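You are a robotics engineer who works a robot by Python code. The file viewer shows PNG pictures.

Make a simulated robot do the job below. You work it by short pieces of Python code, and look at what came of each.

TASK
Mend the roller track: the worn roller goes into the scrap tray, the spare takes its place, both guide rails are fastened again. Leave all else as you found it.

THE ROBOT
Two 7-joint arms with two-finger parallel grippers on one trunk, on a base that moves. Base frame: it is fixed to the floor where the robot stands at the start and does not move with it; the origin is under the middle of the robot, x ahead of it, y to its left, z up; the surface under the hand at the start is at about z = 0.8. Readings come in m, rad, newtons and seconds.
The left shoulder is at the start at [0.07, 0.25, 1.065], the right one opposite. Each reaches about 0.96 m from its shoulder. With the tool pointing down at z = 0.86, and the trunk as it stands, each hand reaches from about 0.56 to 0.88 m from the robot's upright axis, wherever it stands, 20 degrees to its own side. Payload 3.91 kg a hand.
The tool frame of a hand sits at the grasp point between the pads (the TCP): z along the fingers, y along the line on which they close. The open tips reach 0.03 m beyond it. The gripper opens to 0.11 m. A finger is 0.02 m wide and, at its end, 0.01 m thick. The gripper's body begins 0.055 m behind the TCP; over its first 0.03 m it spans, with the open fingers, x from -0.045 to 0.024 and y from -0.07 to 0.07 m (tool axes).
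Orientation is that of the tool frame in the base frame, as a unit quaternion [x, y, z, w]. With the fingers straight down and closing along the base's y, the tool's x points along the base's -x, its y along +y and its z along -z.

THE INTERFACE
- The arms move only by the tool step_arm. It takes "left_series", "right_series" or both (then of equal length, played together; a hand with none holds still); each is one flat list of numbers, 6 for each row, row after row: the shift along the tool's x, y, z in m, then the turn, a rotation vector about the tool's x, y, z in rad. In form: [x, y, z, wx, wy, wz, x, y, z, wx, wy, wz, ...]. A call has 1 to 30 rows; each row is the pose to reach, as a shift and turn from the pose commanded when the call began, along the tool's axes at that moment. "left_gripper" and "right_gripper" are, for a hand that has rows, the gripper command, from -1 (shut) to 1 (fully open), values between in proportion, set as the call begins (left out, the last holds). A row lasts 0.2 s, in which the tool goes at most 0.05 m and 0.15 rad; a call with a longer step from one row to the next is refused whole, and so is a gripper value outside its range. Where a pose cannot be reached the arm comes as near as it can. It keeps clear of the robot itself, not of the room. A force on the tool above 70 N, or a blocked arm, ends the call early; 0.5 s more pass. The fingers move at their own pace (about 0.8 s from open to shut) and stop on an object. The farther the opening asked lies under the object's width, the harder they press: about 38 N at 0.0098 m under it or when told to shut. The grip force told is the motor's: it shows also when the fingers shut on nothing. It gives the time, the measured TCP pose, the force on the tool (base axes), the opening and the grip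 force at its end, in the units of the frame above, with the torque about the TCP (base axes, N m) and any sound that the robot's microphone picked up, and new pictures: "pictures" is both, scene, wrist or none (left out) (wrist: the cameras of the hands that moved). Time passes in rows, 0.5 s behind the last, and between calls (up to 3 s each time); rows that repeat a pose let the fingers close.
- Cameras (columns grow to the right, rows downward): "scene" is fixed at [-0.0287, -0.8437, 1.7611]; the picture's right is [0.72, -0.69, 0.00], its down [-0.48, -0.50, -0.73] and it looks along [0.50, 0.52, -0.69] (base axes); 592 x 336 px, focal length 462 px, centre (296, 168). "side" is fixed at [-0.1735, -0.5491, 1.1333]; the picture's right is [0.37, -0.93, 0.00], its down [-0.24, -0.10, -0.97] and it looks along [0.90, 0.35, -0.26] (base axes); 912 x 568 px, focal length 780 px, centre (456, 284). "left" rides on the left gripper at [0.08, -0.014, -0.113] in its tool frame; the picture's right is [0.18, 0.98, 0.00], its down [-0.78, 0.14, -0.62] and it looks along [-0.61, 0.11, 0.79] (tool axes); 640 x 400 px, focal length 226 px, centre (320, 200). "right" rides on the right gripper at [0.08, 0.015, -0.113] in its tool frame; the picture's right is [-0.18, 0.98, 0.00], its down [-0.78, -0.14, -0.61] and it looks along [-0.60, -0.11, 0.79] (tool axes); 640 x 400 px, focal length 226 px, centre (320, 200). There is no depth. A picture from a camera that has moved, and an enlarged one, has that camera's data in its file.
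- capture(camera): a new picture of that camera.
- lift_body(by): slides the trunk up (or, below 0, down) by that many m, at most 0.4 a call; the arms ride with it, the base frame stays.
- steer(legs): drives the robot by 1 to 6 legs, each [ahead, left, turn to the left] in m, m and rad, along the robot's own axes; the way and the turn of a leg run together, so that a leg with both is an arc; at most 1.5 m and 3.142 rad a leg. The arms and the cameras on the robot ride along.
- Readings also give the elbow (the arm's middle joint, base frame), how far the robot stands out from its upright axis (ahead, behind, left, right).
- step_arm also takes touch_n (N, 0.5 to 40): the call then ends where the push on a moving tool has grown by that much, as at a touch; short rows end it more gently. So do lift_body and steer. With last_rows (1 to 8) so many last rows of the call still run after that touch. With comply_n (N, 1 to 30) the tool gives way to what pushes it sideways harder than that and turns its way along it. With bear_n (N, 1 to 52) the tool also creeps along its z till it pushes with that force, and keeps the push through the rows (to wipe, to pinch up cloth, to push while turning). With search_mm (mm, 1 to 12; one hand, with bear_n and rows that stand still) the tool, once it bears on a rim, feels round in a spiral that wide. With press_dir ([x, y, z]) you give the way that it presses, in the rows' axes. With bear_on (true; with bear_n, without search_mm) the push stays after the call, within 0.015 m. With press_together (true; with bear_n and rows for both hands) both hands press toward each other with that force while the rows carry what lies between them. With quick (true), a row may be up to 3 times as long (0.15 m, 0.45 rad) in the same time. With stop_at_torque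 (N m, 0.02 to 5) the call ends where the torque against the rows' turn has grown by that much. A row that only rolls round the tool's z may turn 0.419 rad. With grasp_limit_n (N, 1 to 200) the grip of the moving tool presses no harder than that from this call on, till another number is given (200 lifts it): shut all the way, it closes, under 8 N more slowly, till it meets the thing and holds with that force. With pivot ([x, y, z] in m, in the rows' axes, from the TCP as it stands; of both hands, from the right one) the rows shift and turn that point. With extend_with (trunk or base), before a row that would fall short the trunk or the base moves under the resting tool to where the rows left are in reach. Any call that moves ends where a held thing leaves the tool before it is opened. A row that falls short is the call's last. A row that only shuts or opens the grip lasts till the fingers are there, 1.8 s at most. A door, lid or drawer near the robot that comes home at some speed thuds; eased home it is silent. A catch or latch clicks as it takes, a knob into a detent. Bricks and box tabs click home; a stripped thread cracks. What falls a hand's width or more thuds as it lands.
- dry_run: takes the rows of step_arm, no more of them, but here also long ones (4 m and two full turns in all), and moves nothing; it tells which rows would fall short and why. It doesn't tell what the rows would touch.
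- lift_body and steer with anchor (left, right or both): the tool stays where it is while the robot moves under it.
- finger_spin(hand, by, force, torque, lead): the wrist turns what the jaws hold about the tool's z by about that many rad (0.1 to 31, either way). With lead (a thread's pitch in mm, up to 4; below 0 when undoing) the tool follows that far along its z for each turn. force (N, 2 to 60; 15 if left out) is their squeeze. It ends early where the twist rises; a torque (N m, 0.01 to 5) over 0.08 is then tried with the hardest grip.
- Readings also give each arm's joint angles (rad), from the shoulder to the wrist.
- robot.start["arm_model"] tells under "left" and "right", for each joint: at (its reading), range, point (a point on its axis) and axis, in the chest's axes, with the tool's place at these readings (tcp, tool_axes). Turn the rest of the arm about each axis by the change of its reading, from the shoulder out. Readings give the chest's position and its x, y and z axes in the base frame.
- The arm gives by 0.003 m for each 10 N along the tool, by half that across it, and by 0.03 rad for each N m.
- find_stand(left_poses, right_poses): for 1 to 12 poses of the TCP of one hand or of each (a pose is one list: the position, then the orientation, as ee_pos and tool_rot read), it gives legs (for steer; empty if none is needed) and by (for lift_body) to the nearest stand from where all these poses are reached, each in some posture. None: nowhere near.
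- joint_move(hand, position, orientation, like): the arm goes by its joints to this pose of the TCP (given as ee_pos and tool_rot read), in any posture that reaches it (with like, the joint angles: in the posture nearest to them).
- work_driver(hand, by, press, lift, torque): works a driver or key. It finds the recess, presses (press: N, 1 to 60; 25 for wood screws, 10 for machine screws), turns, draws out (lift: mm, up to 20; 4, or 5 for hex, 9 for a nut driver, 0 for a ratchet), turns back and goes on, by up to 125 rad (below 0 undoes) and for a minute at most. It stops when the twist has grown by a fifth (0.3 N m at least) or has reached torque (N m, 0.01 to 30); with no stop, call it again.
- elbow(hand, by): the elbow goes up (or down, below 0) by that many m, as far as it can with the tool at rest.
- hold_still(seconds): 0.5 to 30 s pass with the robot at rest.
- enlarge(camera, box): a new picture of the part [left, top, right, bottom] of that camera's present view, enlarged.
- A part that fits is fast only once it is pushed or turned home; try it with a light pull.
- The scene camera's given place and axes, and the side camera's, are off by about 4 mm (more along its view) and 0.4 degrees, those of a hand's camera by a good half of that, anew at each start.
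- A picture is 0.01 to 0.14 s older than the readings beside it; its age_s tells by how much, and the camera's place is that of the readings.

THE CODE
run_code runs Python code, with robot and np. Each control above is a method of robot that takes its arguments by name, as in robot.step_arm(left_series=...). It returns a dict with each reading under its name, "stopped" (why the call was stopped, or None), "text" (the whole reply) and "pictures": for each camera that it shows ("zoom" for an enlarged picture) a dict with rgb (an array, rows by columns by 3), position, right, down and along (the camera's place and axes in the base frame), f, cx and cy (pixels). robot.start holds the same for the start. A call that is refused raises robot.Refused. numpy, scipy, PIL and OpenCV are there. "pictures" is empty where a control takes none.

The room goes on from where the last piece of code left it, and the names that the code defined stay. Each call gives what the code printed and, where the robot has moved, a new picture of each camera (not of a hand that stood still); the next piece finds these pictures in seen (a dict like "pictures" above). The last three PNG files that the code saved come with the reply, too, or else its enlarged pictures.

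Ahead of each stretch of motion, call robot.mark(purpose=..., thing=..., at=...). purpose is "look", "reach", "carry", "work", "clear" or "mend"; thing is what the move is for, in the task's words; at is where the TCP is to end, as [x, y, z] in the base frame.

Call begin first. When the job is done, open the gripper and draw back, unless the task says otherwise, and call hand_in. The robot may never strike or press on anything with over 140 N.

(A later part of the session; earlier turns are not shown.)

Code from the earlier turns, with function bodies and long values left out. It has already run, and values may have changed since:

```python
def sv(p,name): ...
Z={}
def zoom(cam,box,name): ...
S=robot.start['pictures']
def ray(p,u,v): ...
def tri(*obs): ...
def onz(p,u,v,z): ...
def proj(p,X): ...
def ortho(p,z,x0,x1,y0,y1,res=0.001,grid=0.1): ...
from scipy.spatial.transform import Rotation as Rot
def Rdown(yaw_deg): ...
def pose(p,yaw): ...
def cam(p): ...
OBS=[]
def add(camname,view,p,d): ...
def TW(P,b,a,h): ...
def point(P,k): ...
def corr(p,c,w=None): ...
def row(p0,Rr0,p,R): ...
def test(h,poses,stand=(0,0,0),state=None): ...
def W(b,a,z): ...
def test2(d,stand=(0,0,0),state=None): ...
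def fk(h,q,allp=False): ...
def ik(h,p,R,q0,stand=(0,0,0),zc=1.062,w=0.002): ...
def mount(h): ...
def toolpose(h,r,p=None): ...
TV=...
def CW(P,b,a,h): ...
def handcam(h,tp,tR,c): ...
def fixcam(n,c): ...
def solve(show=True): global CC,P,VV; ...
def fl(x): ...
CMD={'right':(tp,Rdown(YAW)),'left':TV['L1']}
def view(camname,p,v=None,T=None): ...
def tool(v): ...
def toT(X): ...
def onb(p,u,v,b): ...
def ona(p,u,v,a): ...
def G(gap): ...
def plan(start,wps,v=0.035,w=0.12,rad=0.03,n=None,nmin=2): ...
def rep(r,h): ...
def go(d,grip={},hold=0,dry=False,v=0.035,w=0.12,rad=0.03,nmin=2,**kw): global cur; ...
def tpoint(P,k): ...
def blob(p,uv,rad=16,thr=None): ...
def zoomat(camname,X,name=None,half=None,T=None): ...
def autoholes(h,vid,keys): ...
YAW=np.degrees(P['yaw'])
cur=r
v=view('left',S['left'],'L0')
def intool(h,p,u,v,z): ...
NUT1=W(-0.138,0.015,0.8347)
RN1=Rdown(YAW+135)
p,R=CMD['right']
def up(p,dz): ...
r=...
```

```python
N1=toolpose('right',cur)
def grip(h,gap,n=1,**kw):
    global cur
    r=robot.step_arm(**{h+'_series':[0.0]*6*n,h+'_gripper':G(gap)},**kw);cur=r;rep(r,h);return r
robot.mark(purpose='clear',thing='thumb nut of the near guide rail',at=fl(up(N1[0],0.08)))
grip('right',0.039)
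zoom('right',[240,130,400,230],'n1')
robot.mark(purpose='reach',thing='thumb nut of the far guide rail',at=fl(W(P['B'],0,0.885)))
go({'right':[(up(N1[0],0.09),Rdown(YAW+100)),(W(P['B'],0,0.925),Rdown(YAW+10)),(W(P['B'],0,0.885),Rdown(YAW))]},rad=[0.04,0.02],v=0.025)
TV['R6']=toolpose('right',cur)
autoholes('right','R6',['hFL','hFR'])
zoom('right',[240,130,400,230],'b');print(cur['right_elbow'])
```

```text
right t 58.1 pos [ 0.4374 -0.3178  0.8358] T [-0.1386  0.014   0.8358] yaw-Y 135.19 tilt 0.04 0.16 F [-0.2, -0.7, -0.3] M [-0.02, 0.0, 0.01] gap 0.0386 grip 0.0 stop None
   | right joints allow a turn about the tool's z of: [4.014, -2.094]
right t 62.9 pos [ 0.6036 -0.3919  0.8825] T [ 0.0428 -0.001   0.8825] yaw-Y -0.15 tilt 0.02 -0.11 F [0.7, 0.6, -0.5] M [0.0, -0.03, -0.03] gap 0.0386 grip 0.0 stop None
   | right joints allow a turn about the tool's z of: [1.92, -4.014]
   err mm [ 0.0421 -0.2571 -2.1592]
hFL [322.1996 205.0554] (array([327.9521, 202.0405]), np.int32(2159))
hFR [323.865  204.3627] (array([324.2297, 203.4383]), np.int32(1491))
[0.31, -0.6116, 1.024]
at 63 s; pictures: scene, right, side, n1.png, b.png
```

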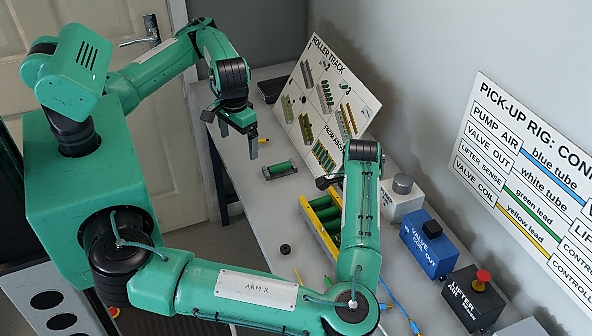

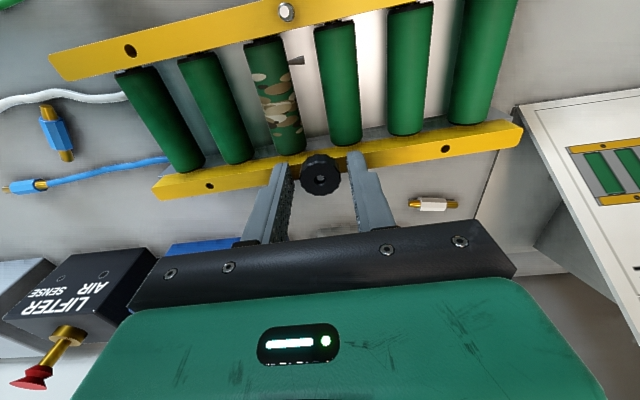

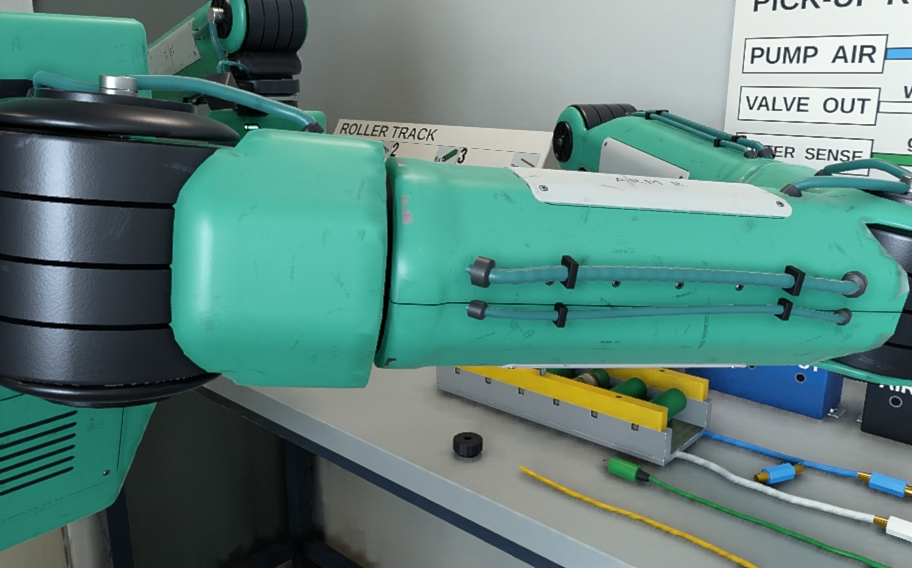

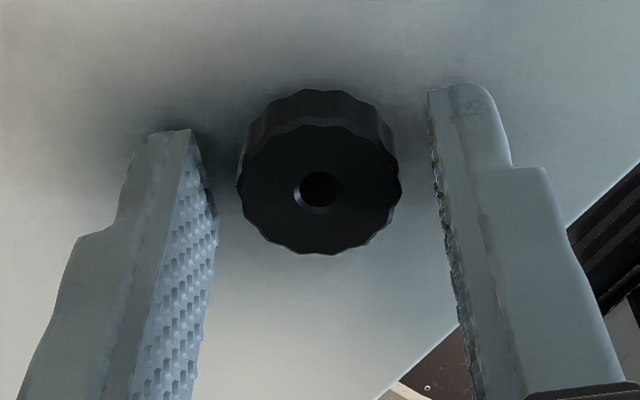

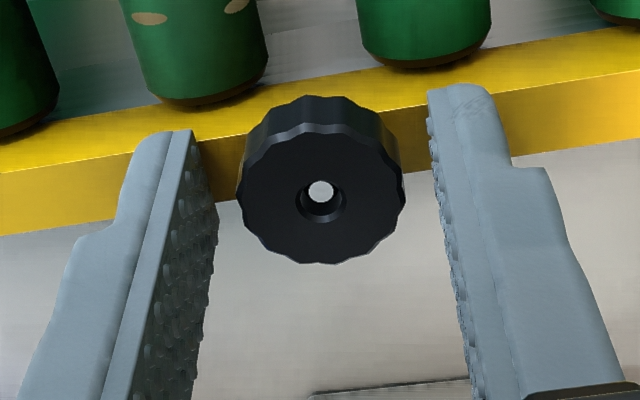

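```python
add('right','R6',Z['b'],{'nF':(321,198)})
zoom('right',[225,25,345,125],'w')
solve(False)
tp,tR=tool('R6');print('nut top in tool',tR.inv().apply(point(P,'nF')-tp)*1000, {k:round(P[k],4) for k in('x','y','z','yaw')})
CMD['right']=tool('R6')
go({'right':[(W(P['B'],0,0.8843),Rdown(YAW))]},grip={'right':0.022},nmin=3)
robot.mark(purpose='work',thing='thumb nut of the far guide rail',at=fl(W(P['B'],0,0.894)))
r=robot.finger_spin(hand='right',by=-28,force=25,torque=0.6,lead=-1.0);cur=r;rep(r,'right')
zoom('right',[240,130,400,230],'b');print(cur['right_elbow'],cur['right_joint angles'])
```

```text
nut top in tool [ 0.5347  0.6758 15.666 ] {'x': np.float64(0.5635), 'y': np.float64(-0.3767), 'z': np.float64(0.8028), 'yaw': np.float64(-0.3365)}
right t 63.6 pos [ 0.6038 -0.3915  0.8827] T [ 0.0429 -0.0006  0.8827] yaw-Y -0.15 tilt 0.13 -0.09 F [3.3, -1.8, -2.6] M [0.09, -0.1, 0.04] gap 0.027 grip 20.1 stop None
   | right joints allow a turn about the tool's z of: [1.92, -4.014]
   err mm [ 0.2742 -0.0242 -1.2568]
right t 106.7 pos [ 0.603  -0.3903  0.8912] T [0.0418 0.0002 0.8912] yaw-Y -150.14 tilt 0.07 -0.47 F [0.0, -0.2, -0.6] M [-0.01, 0.02, -0.04] gap 0.027 grip 22.2 stop it has come off its thread and is still held
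   | fingers rolled: -19.373
   | strokes: 7
   | stopped: it has come off its thread and is still held
[0.3105, -0.609, 1.0085] [1.389, 0.641, -1.274, 1.712, 1.442, -1.78, -2.623]
at 107 s; pictures: scene, right, side, w.png, b.png
```

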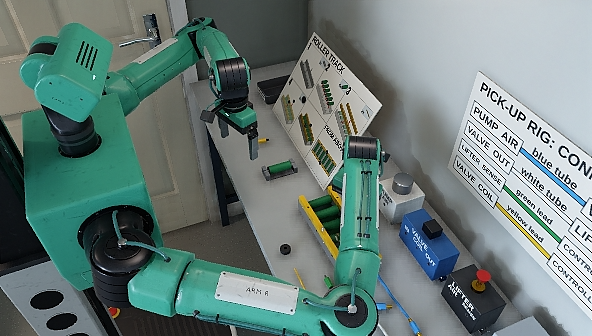

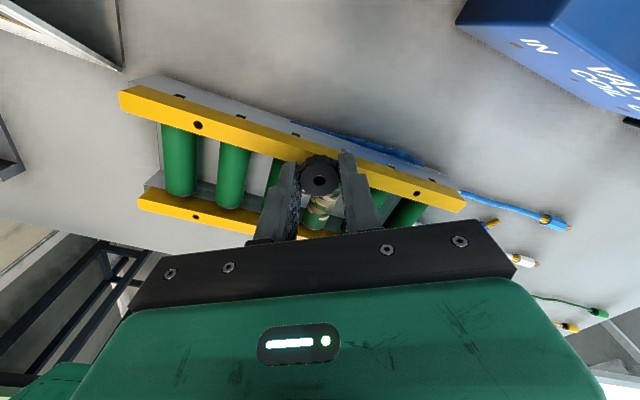

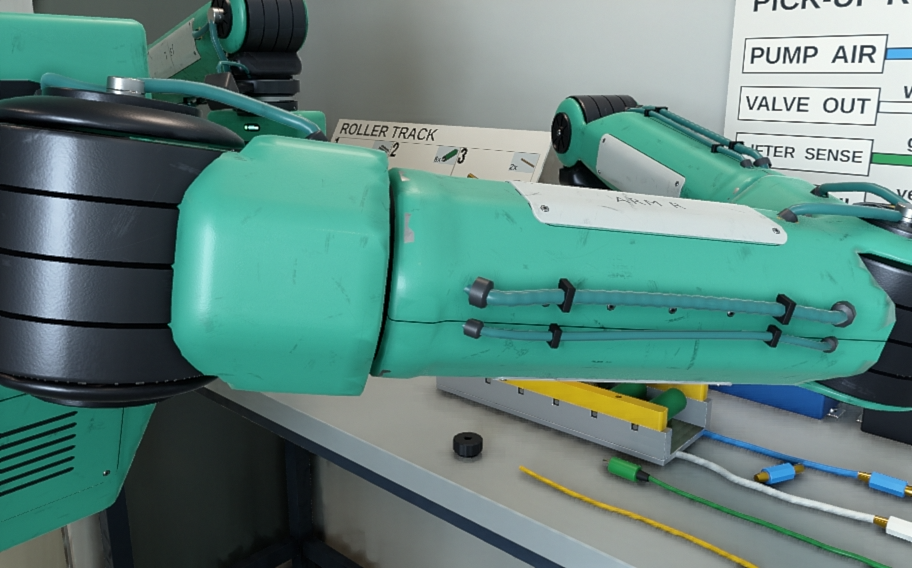

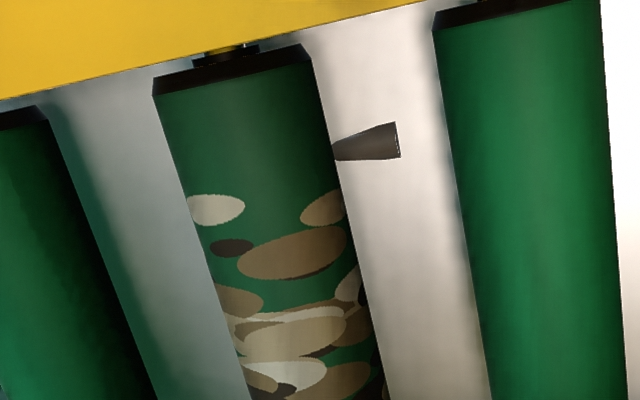

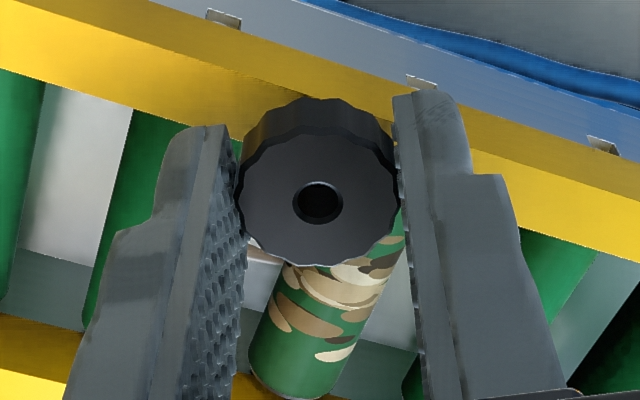

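```python
TV['R7']=toolpose('right',cur);CMD['right']=TV['R7']
NUT2=W(-0.138,0.07,0.8328);RN2=Rdown(YAW+90)
robot.mark(purpose='carry',thing='thumb nut of the far guide rail',at=fl(NUT2))
p,R=CMD['right']
r=go({'right':[(up(p,0.030),Rdown(YAW+205)),(up(NUT2,0.088),Rdown(YAW+110)),(up(NUT2,0.005),RN2)]},rad=[0.016,0.04],v=0.025)
if r and not r['stopped']:
    go({'right':[(up(NUT2,-0.003),RN2)]},nmin=4,touch_n=3)
zoom('right',[240,130,400,230],'b');zoom('side',[360,380,512,475],'a')
```

```text
right t 111.2 pos [ 0.4558 -0.2652  0.8363] T [-0.1385  0.0697  0.8363] yaw-Y 90.34 tilt -0.35 0.11 F [-0.7, -0.1, -0.1] M [0.0, 0.03, 0.0] gap 0.0269 grip 36.8 stop None
   | right joints allow a turn about the tool's z of: [2.967, -2.967]
   err mm [ 0.5716 -0.1974 -0.9334]
right t 112.6 pos [ 0.4565 -0.2651  0.8308] T [-0.1378  0.07    0.8308] yaw-Y 90.34 tilt -0.35 0.11 F [0.2, -0.3, -0.2] M [0.04, 0.0, 0.04] gap 0.0269 grip 37.1 stop stopped in row 4 (right hand): the force on the tool changed by as much as was asked; the commanded pose now lies on the row's line, as far along as the tool got
   | right joints allow a turn about the tool's z of: [2.967, -2.967]
   | stopped in row 4 (right hand): the force on the tool changed by as much as was asked; the commanded pose now lies on the row's line, as far along as the tool got
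   err mm [0.779  0.2332 0.9712]
at 113 s; pictures: scene, right, side, b.png, a.png
```

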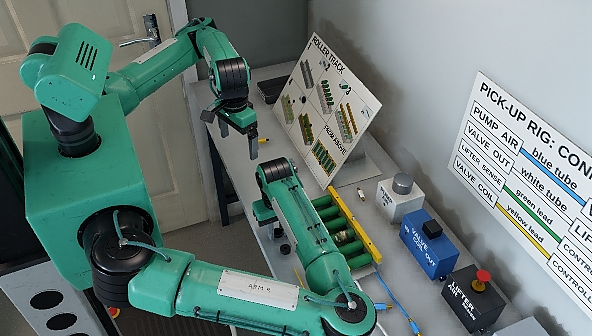

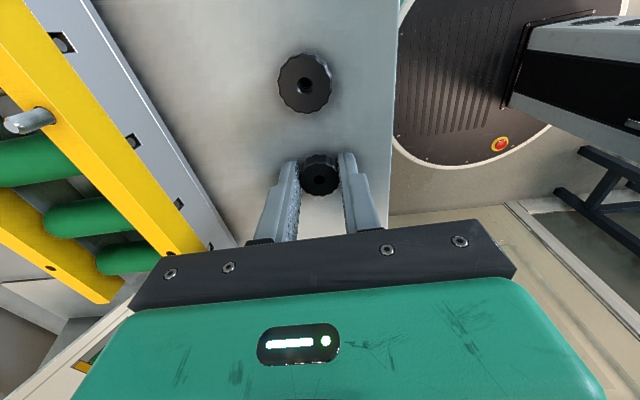

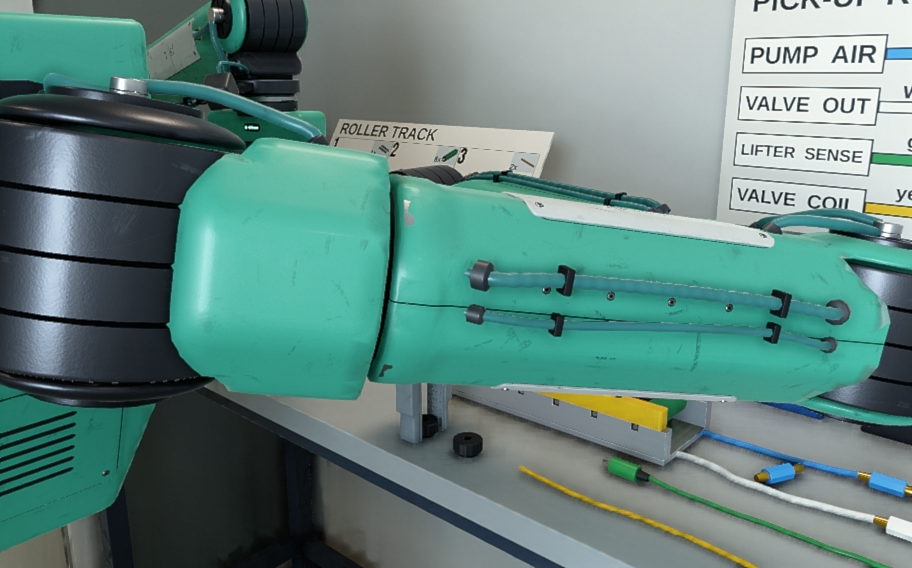

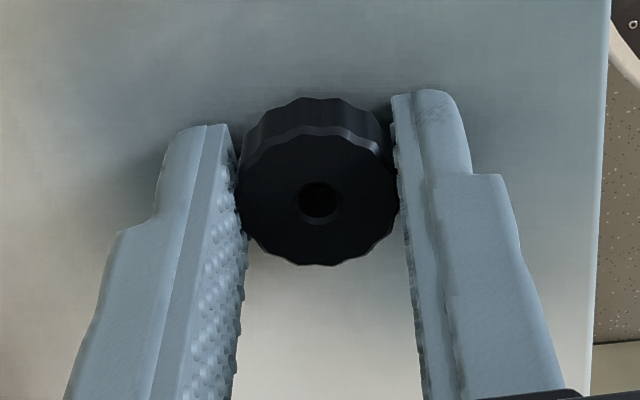

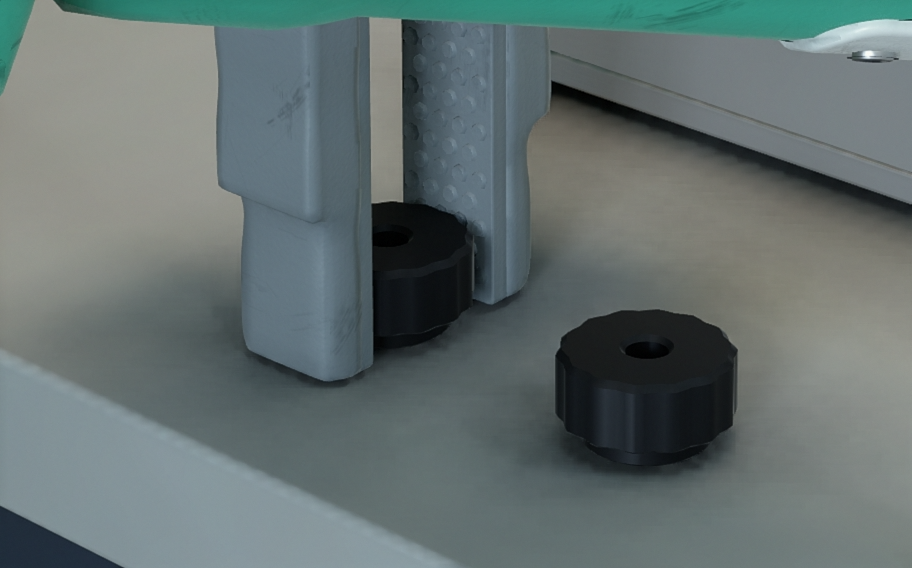

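```python
N2=toolpose('right',cur)
robot.mark(purpose='clear',thing='thumb nut of the far guide rail',at=fl(up(N2[0],0.085)))
grip('right',0.038)
zoom('right',[240,130,400,230],'n2')
r=robot.lift_body(by=0.085);cur=r;rep(r,'right');rep(r,'left')
CMD['right']=toolpose('right',cur);CMD['left']=toolpose('left',cur)
YAW=np.degrees(P['yaw']);RR=Rdown(YAW+90)
robot.mark(purpose='reach',thing='near guide rail',at=fl(W(-P['B'],0,0.8695)))
go({'right':[(W(-P['B'],0,0.916),RR),(W(-P['B'],0,0.870),RR)]},grip={'right':0.024},rad=0.02,v=0.025)
TV['R8']=toolpose('right',cur)
zoom('right',[200,0,440,240],'b');zoom('side',[470,300,622,395],'a')
```

```text
right t 113.2 pos [ 0.4585 -0.2655  0.8313] T [-0.1358  0.0703  0.8313] yaw-Y 90.34 tilt -0.35 0.11 F [-0.7, 0.4, 0.1] M [-0.01, 0.01, -0.01] gap 0.0378 grip 0.0 stop None
   | right joints allow a turn about the tool's z of: [2.967, -2.967]
right t 114.8 pos [ 0.4574 -0.2669  0.9137] T [-0.1364  0.0686  0.9137] yaw-Y 90.34 tilt -0.35 0.11 F [0.6, -0.1, 0.1] M [0.02, 0.02, 0.01] gap 0.0378 grip 0.1 stop None
left t 114.8 pos [ 0.4941 -0.0803  1.0808] T [-0.1634  0.2569  1.0808] yaw-Y 19.19 tilt -0.23 -0.00 F [-0.3, -0.7, -0.2] M [0.01, -0.03, 0.01] gap 0.11 grip 0.1 stop None
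right t 116.9 pos [ 0.522  -0.3625  0.8708] T [-0.0438 -0.0003  0.8708] yaw-Y 89.81 tilt 0.25 -0.04 F [-0.7, 1.1, 0.3] M [0.02, 0.0, -0.01] gap 0.0239 grip 0.0 stop None
   | right joints allow a turn about the tool's z of: [3.491, -2.618]
   err mm [-0.2895  0.0376  0.9747]
at 117 s; pictures: scene, right, left, side, n2.png, b.png, a.png
```

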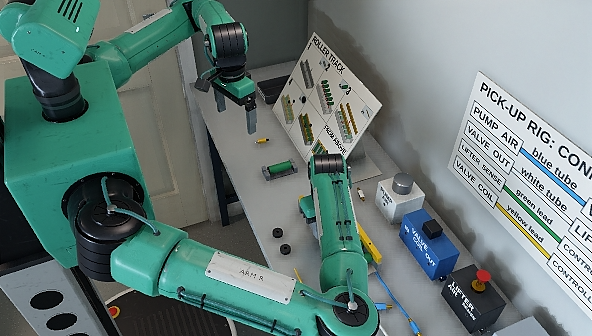

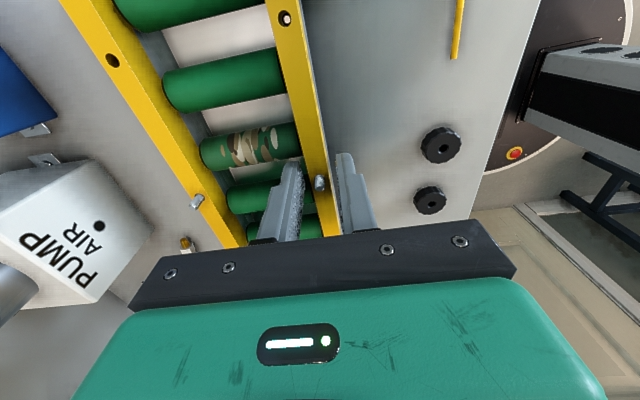

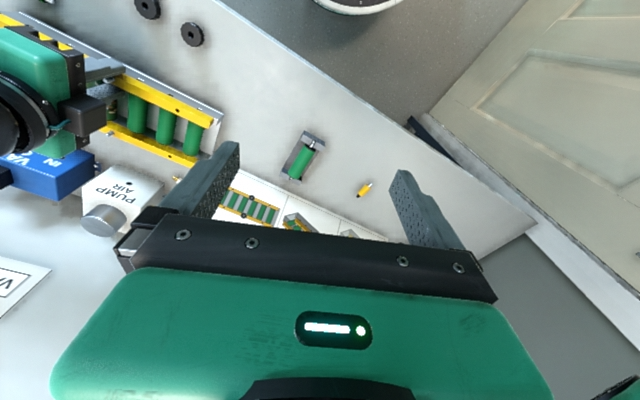

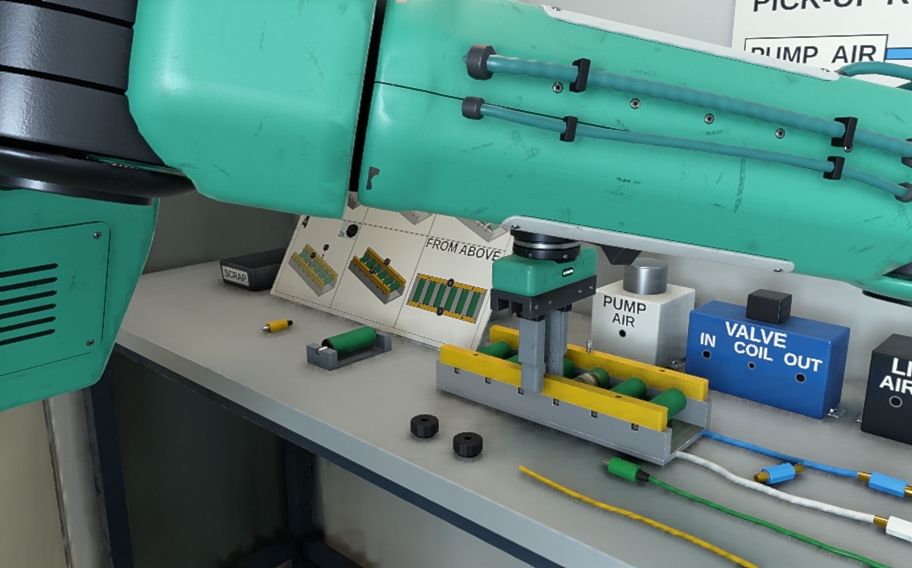

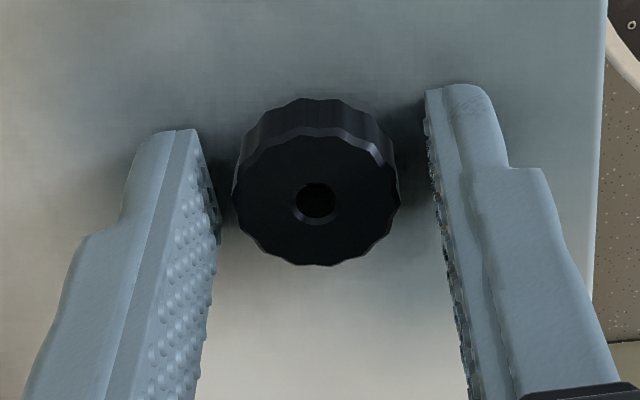

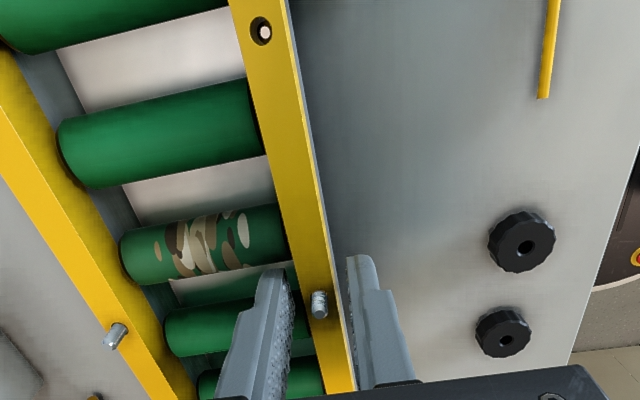

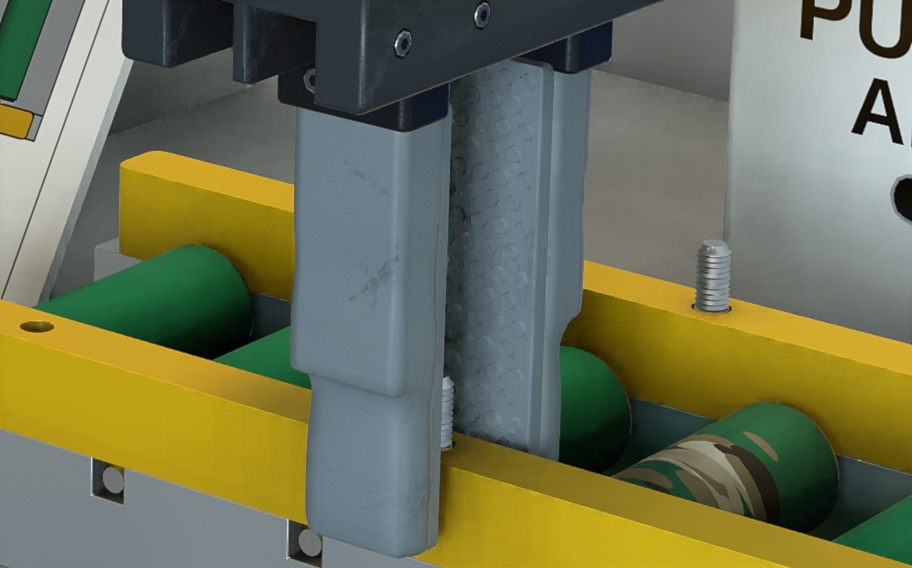

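```python
tp,tR=TV['R8'];vw=view('right',Z['b'],T=(tp,tR))
print('hole',toT(onz(vw,260.5,31,0.8522)),'stud',toT(onz(vw,319.5,313,0.8645)))
CMD['right']=TV['R8']
go({'right':[(W(-P['B'],0,0.8695),RR)]},grip={'right':0.0},nmin=3)
RAILN=toolpose('right',cur);CMD['right']=RAILN
zoom('right',[240,0,400,100],'rn_pin');zoom('right',[240,120,400,220],'rn_stud');zoom('right',[100,0,420,200],'rn_all')
robot.mark(purpose='carry',thing='near guide rail',at=fl(W(-0.09,0.075,0.836)))
go({'right':[(up(RAILN[0],0.040),RAILN[1])]},nmin=8,touch_n=8)
zoom('right',[100,0,420,200],'b');zoom('side',[420,280,730,474],'a')
```

```text
hole [-0.0432 -0.0844  0.8522] stud [-0.0436 -0.0008  0.8645]
right t 117.6 pos [ 0.5216 -0.3617  0.8697] T [-0.0445  0.0004  0.8697] yaw-Y 89.74 tilt -0.13 -0.19 F [-0.1, -0.9, 2.6] M [-0.24, 0.07, 0.0] gap 0.0125 grip 37.7 stop None
   | right joints allow a turn about the tool's z of: [3.491, -2.618]
   err mm [-0.8134  0.7372  0.7198]
right t 119.8 pos [ 0.5212 -0.3625  0.9092] T [-0.0446 -0.0005  0.9092] yaw-Y 89.74 tilt -0.25 0.04 F [0.6, -0.3, -0.2] M [-0.02, 0.02, 0.02] gap 0.0125 grip 38.4 stop None
   | right joints allow a turn about the tool's z of: [3.316, -2.618]
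   err mm [-0.8893 -0.2941 -0.5061]
at 120 s; pictures: scene, right, side, rn_all.png, b.png, a.png
```

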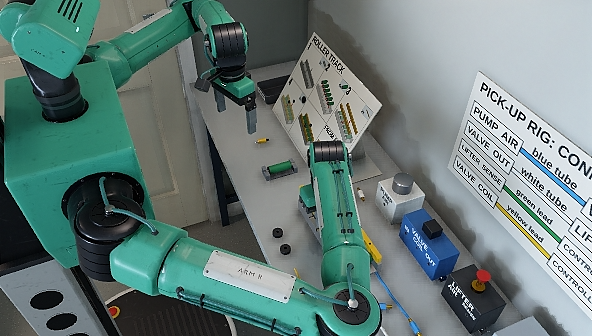

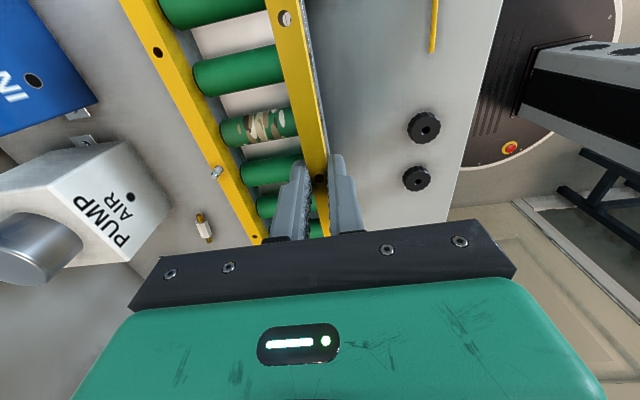

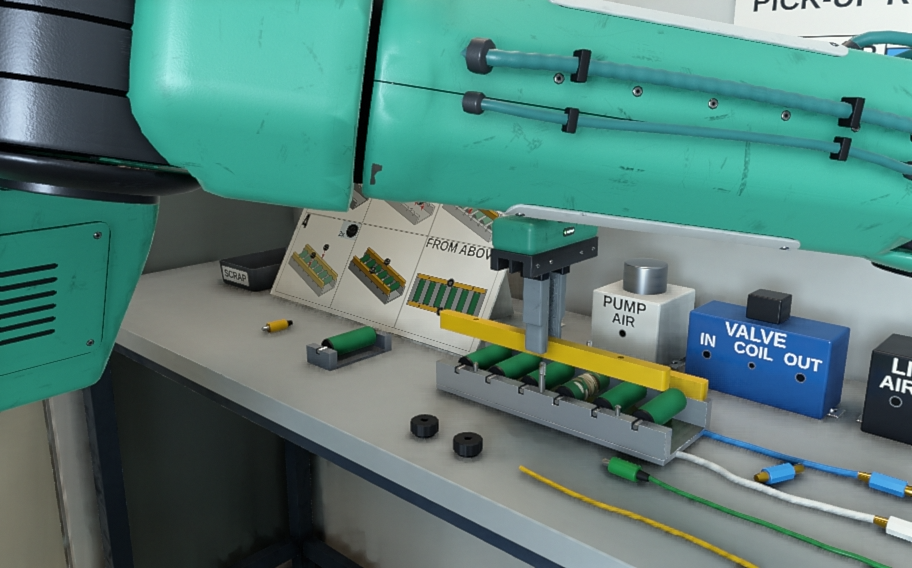

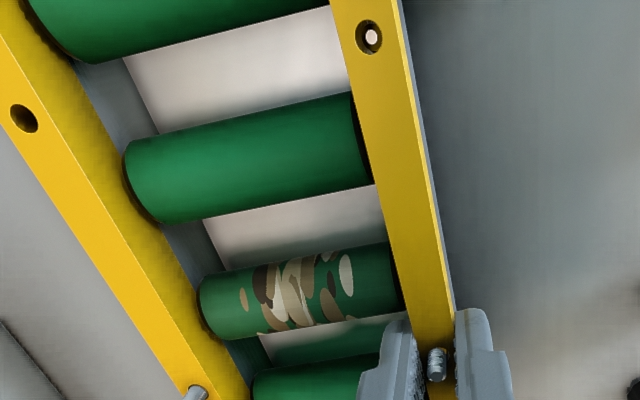

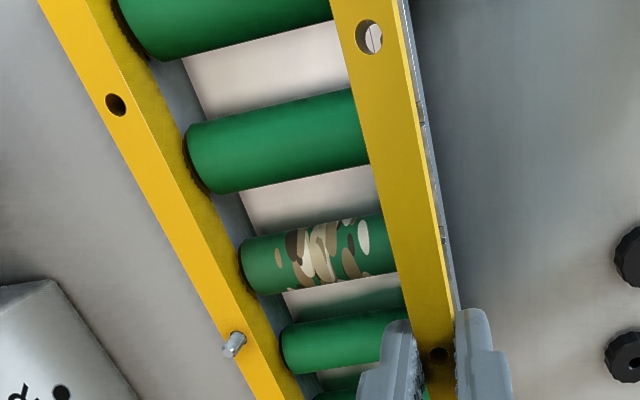

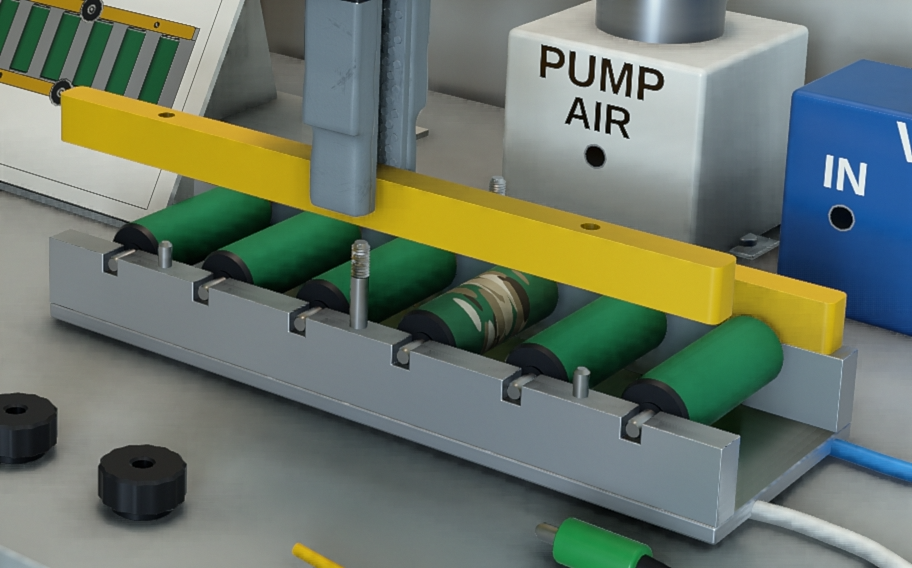

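```python
RP=W(-0.087,0.07,0.836)
r=go({'right':[(W(-0.087,0.05,0.912),RR),(up(RP,0.03),RR),(up(RP,0.004),RR)]},rad=[0.035,0.02],v=0.025)
if r and not r['stopped']:
    go({'right':[(up(RP,-0.003),RR)]},nmin=4,touch_n=3)
zoom('right',[100,0,420,200],'b');zoom('side',[330,300,640,494],'a')
```

```text
right t 121.6 pos [ 0.5041 -0.2818  0.8399] T [-0.0874  0.07    0.8399] yaw-Y 90.22 tilt 0.11 0.35 F [-0.8, -0.5, -0.1] M [-0.01, -0.01, -0.01] gap 0.0125 grip 38.2 stop None
   | right joints allow a turn about the tool's z of: [3.316, -2.793]
   err mm [-0.8855  0.0753  0.1344]
right t 122.9 pos [ 0.5037 -0.2814  0.8365] T [-0.0879  0.0702  0.8365] yaw-Y 90.16 tilt 0.32 0.05 F [1.1, 0.1, 0.3] M [0.02, 0.01, 0.0] gap 0.0125 grip 37.6 stop stopped in row 4 (right hand): the force on the tool changed by as much as was asked; the commanded pose now lies on the row's line, as far along as the tool got
   | right joints allow a turn about the tool's z of: [3.316, -2.793]
   | stopped in row 4 (right hand): the force on the tool changed by as much as was asked; the commanded pose now lies on the row's line, as far along as the tool got
   err mm [-0.4894  0.5864  3.6501]
at 123 s; pictures: scene, right, side, b.png, a.png
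```

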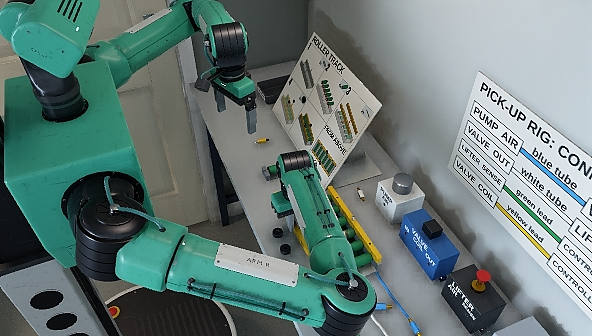

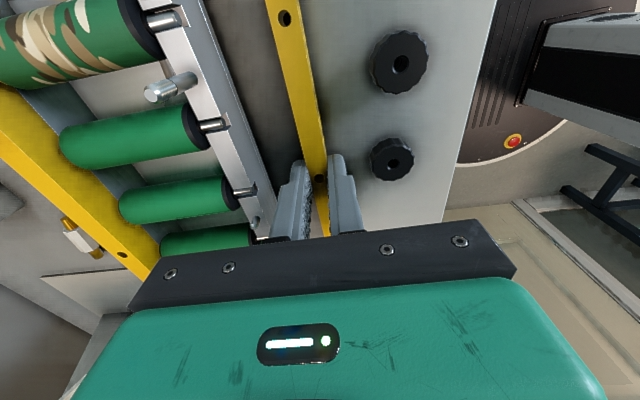

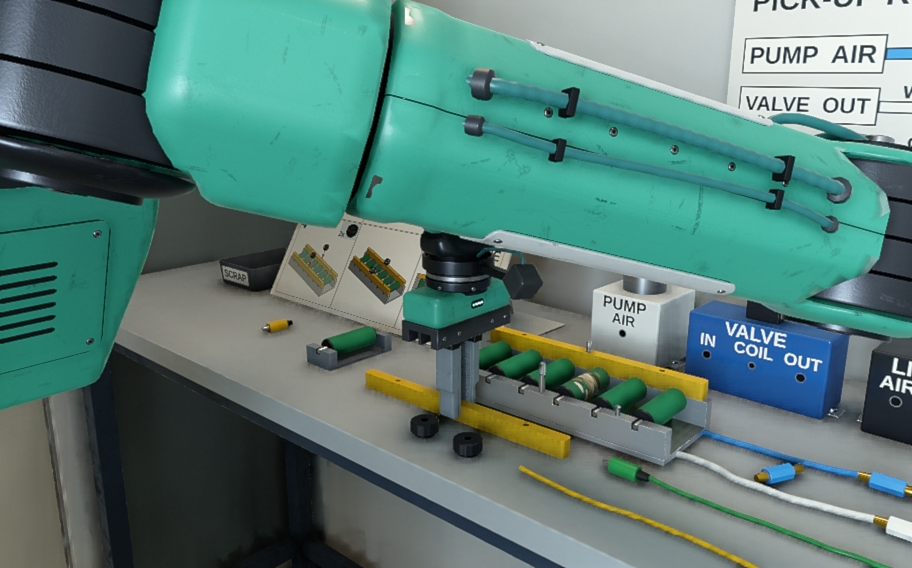

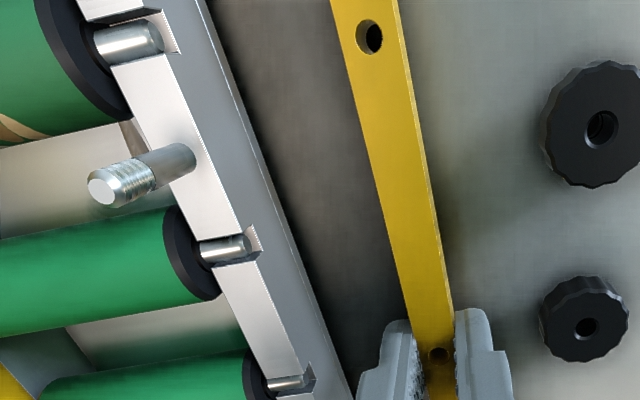

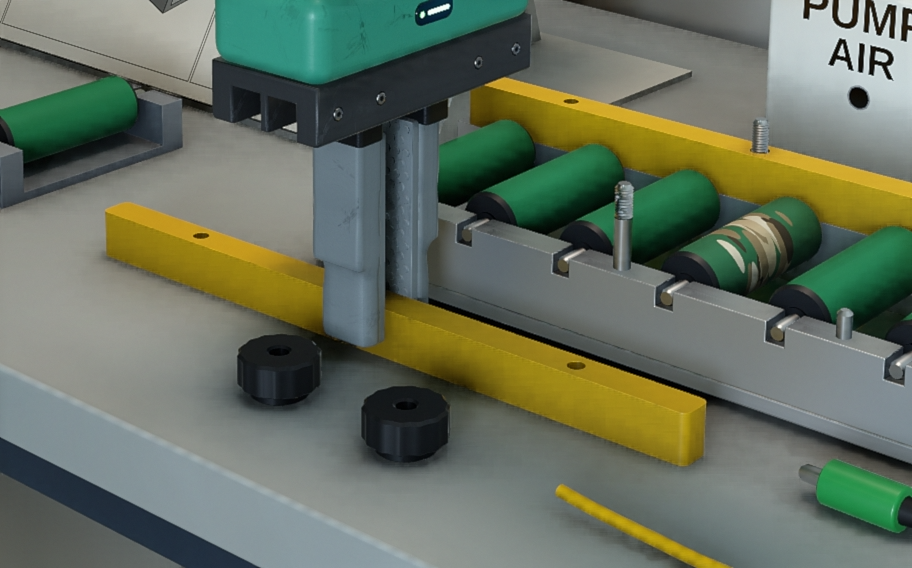

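```python
RPN=toolpose('right',cur)
robot.mark(purpose='clear',thing='near guide rail',at=fl(up(RPN[0],0.07)))
grip('right',0.024)
zoom('right',[100,0,420,200],'rn_rel')
robot.mark(purpose='reach',thing='far guide rail',at=fl(W(P['B'],0,0.8695)))
go({'right':[(up(CMD['right'][0],0.082),RR),(W(P['B'],0,0.916),RR),(W(P['B'],0,0.870),RR)]},rad=[0.035,0.025],v=0.028)
TV['R9']=toolpose('right',cur)
zoom('right',[200,0,440,240],'b');zoom('side',[500,300,652,395],'a')
```

```text
right t 123.5 pos [ 0.5039 -0.2821  0.8366] T [-0.0875  0.0697  0.8366] yaw-Y 90.16 tilt 0.20 0.28 F [0.0, -0.1, 0.2] M [0.03, -0.02, -0.01] gap 0.0245 grip 0.1 stop None
   | right joints allow a turn about the tool's z of: [3.316, -2.793]
right t 126.1 pos [ 0.604  -0.3921  0.8699] T [ 0.0433 -0.0011  0.8699] yaw-Y 90.32 tilt -0.31 0.36 F [-0.3, -0.2, 0.2] M [0.03, 0.03, 0.01] gap 0.0245 grip 0.1 stop None
   | right joints allow a turn about the tool's z of: [3.665, -2.443]
   err mm [-0.0591 -1.4587  0.1718]
at 126 s; pictures: scene, right, side, rn_rel.png, b.png, a.png
```

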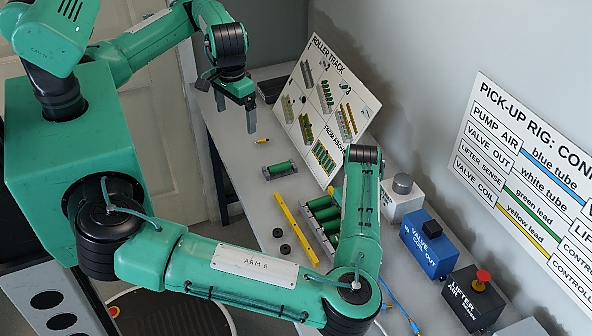

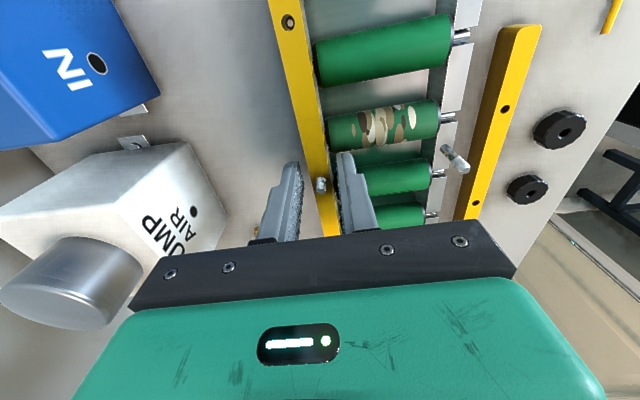

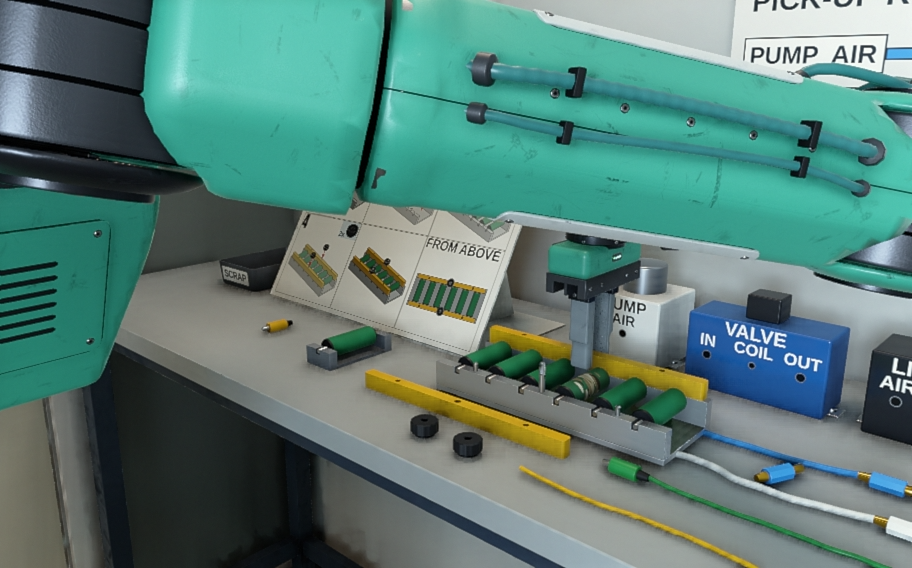

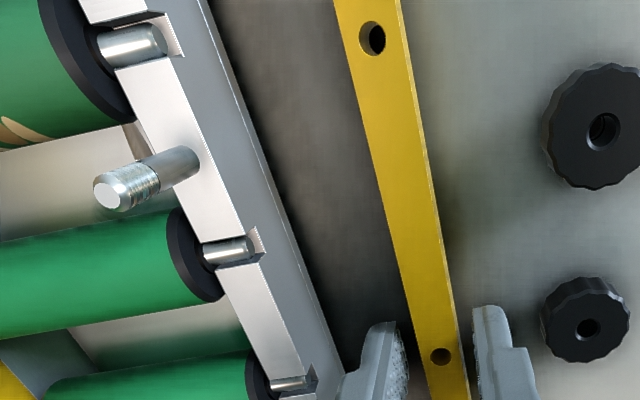

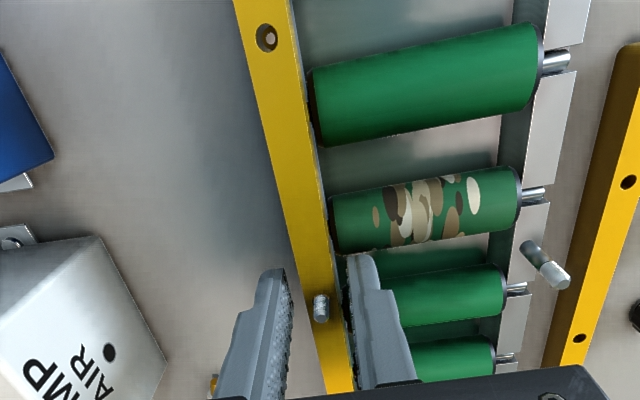

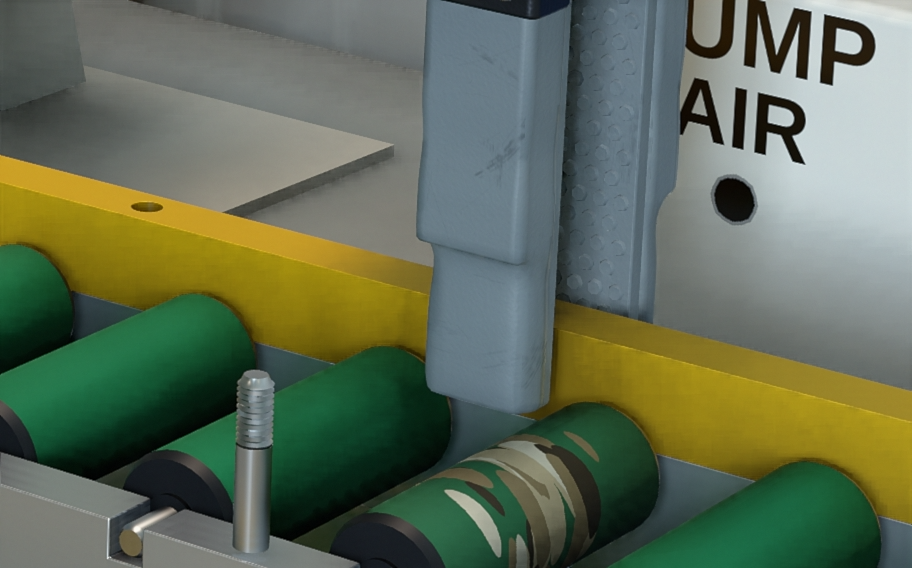

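```python
tp,tR=TV['R9'];vw=view('right',Z['b'],T=(tp,tR))
hh=toT(onz(vw,266.5,38,0.8522));ss=toT(onz(vw,321.5,317,0.8645));print('hole',hh,'stud',ss)
CMD['right']=TV['R9']
go({'right':[(W(ss[0],ss[1],0.8695),RR)]},grip={'right':0.0},nmin=3)
RAILF=toolpose('right',cur);CMD['right']=RAILF
zoom('right',[240,0,400,100],'rf_pin');zoom('right',[240,120,400,220],'rf_stud');zoom('right',[200,0,520,200],'rf_all')
robot.mark(purpose='carry',thing='far guide rail',at=fl(W(0.03,-0.27,0.935)))
r=go({'right':[(up(RAILF[0],0.040),RAILF[1])]},nmin=8,touch_n=8)
zoom('right',[200,0,520,200],'rf_up');zoom('side',[420,280,730,474],'rf_side')
RAILF_UP=toolpose('right',cur)
RL=Rdown(YAW)
go({'right':[(W(0.04,-0.06,0.935),RR),(W(0.03,-0.27,0.935),RR)],'left':[(W(0,-0.021,0.99),RL),(W(0,-0.021,0.905),RL)]},dry=True,rad=0.05)
```

```text
hole [ 0.0429 -0.0838  0.8522] stud [ 0.0425 -0.0007  0.8645]
right t 126.8 pos [ 0.6031 -0.3923  0.8709] T [ 0.0426 -0.0016  0.8709] yaw-Y 90.06 tilt 0.04 0.25 F [0.6, -0.6, 3.0] M [0.2, -0.12, -0.05] gap 0.0125 grip 37.8 stop None
   | right joints allow a turn about the tool's z of: [3.665, -2.443]
   err mm [-0.2084 -0.6337  0.8346]
right t 129.1 pos [ 0.6027 -0.3903  0.9093] T [0.0415 0.0001 0.9093] yaw-Y 89.90 tilt 0.16 0.03 F [-0.3, -0.3, -0.3] M [-0.02, 0.0, -0.01] gap 0.0125 grip 38.3 stop None
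   | right joints allow a turn about the tool's z of: [3.491, -2.443]
   err mm [ 0.1159  0.9823 -0.6123]
14 rows; every row is in reach
at 129 s; pictures: scene, right, side, rf_all.png, rf_up.png, rf_side.png
```

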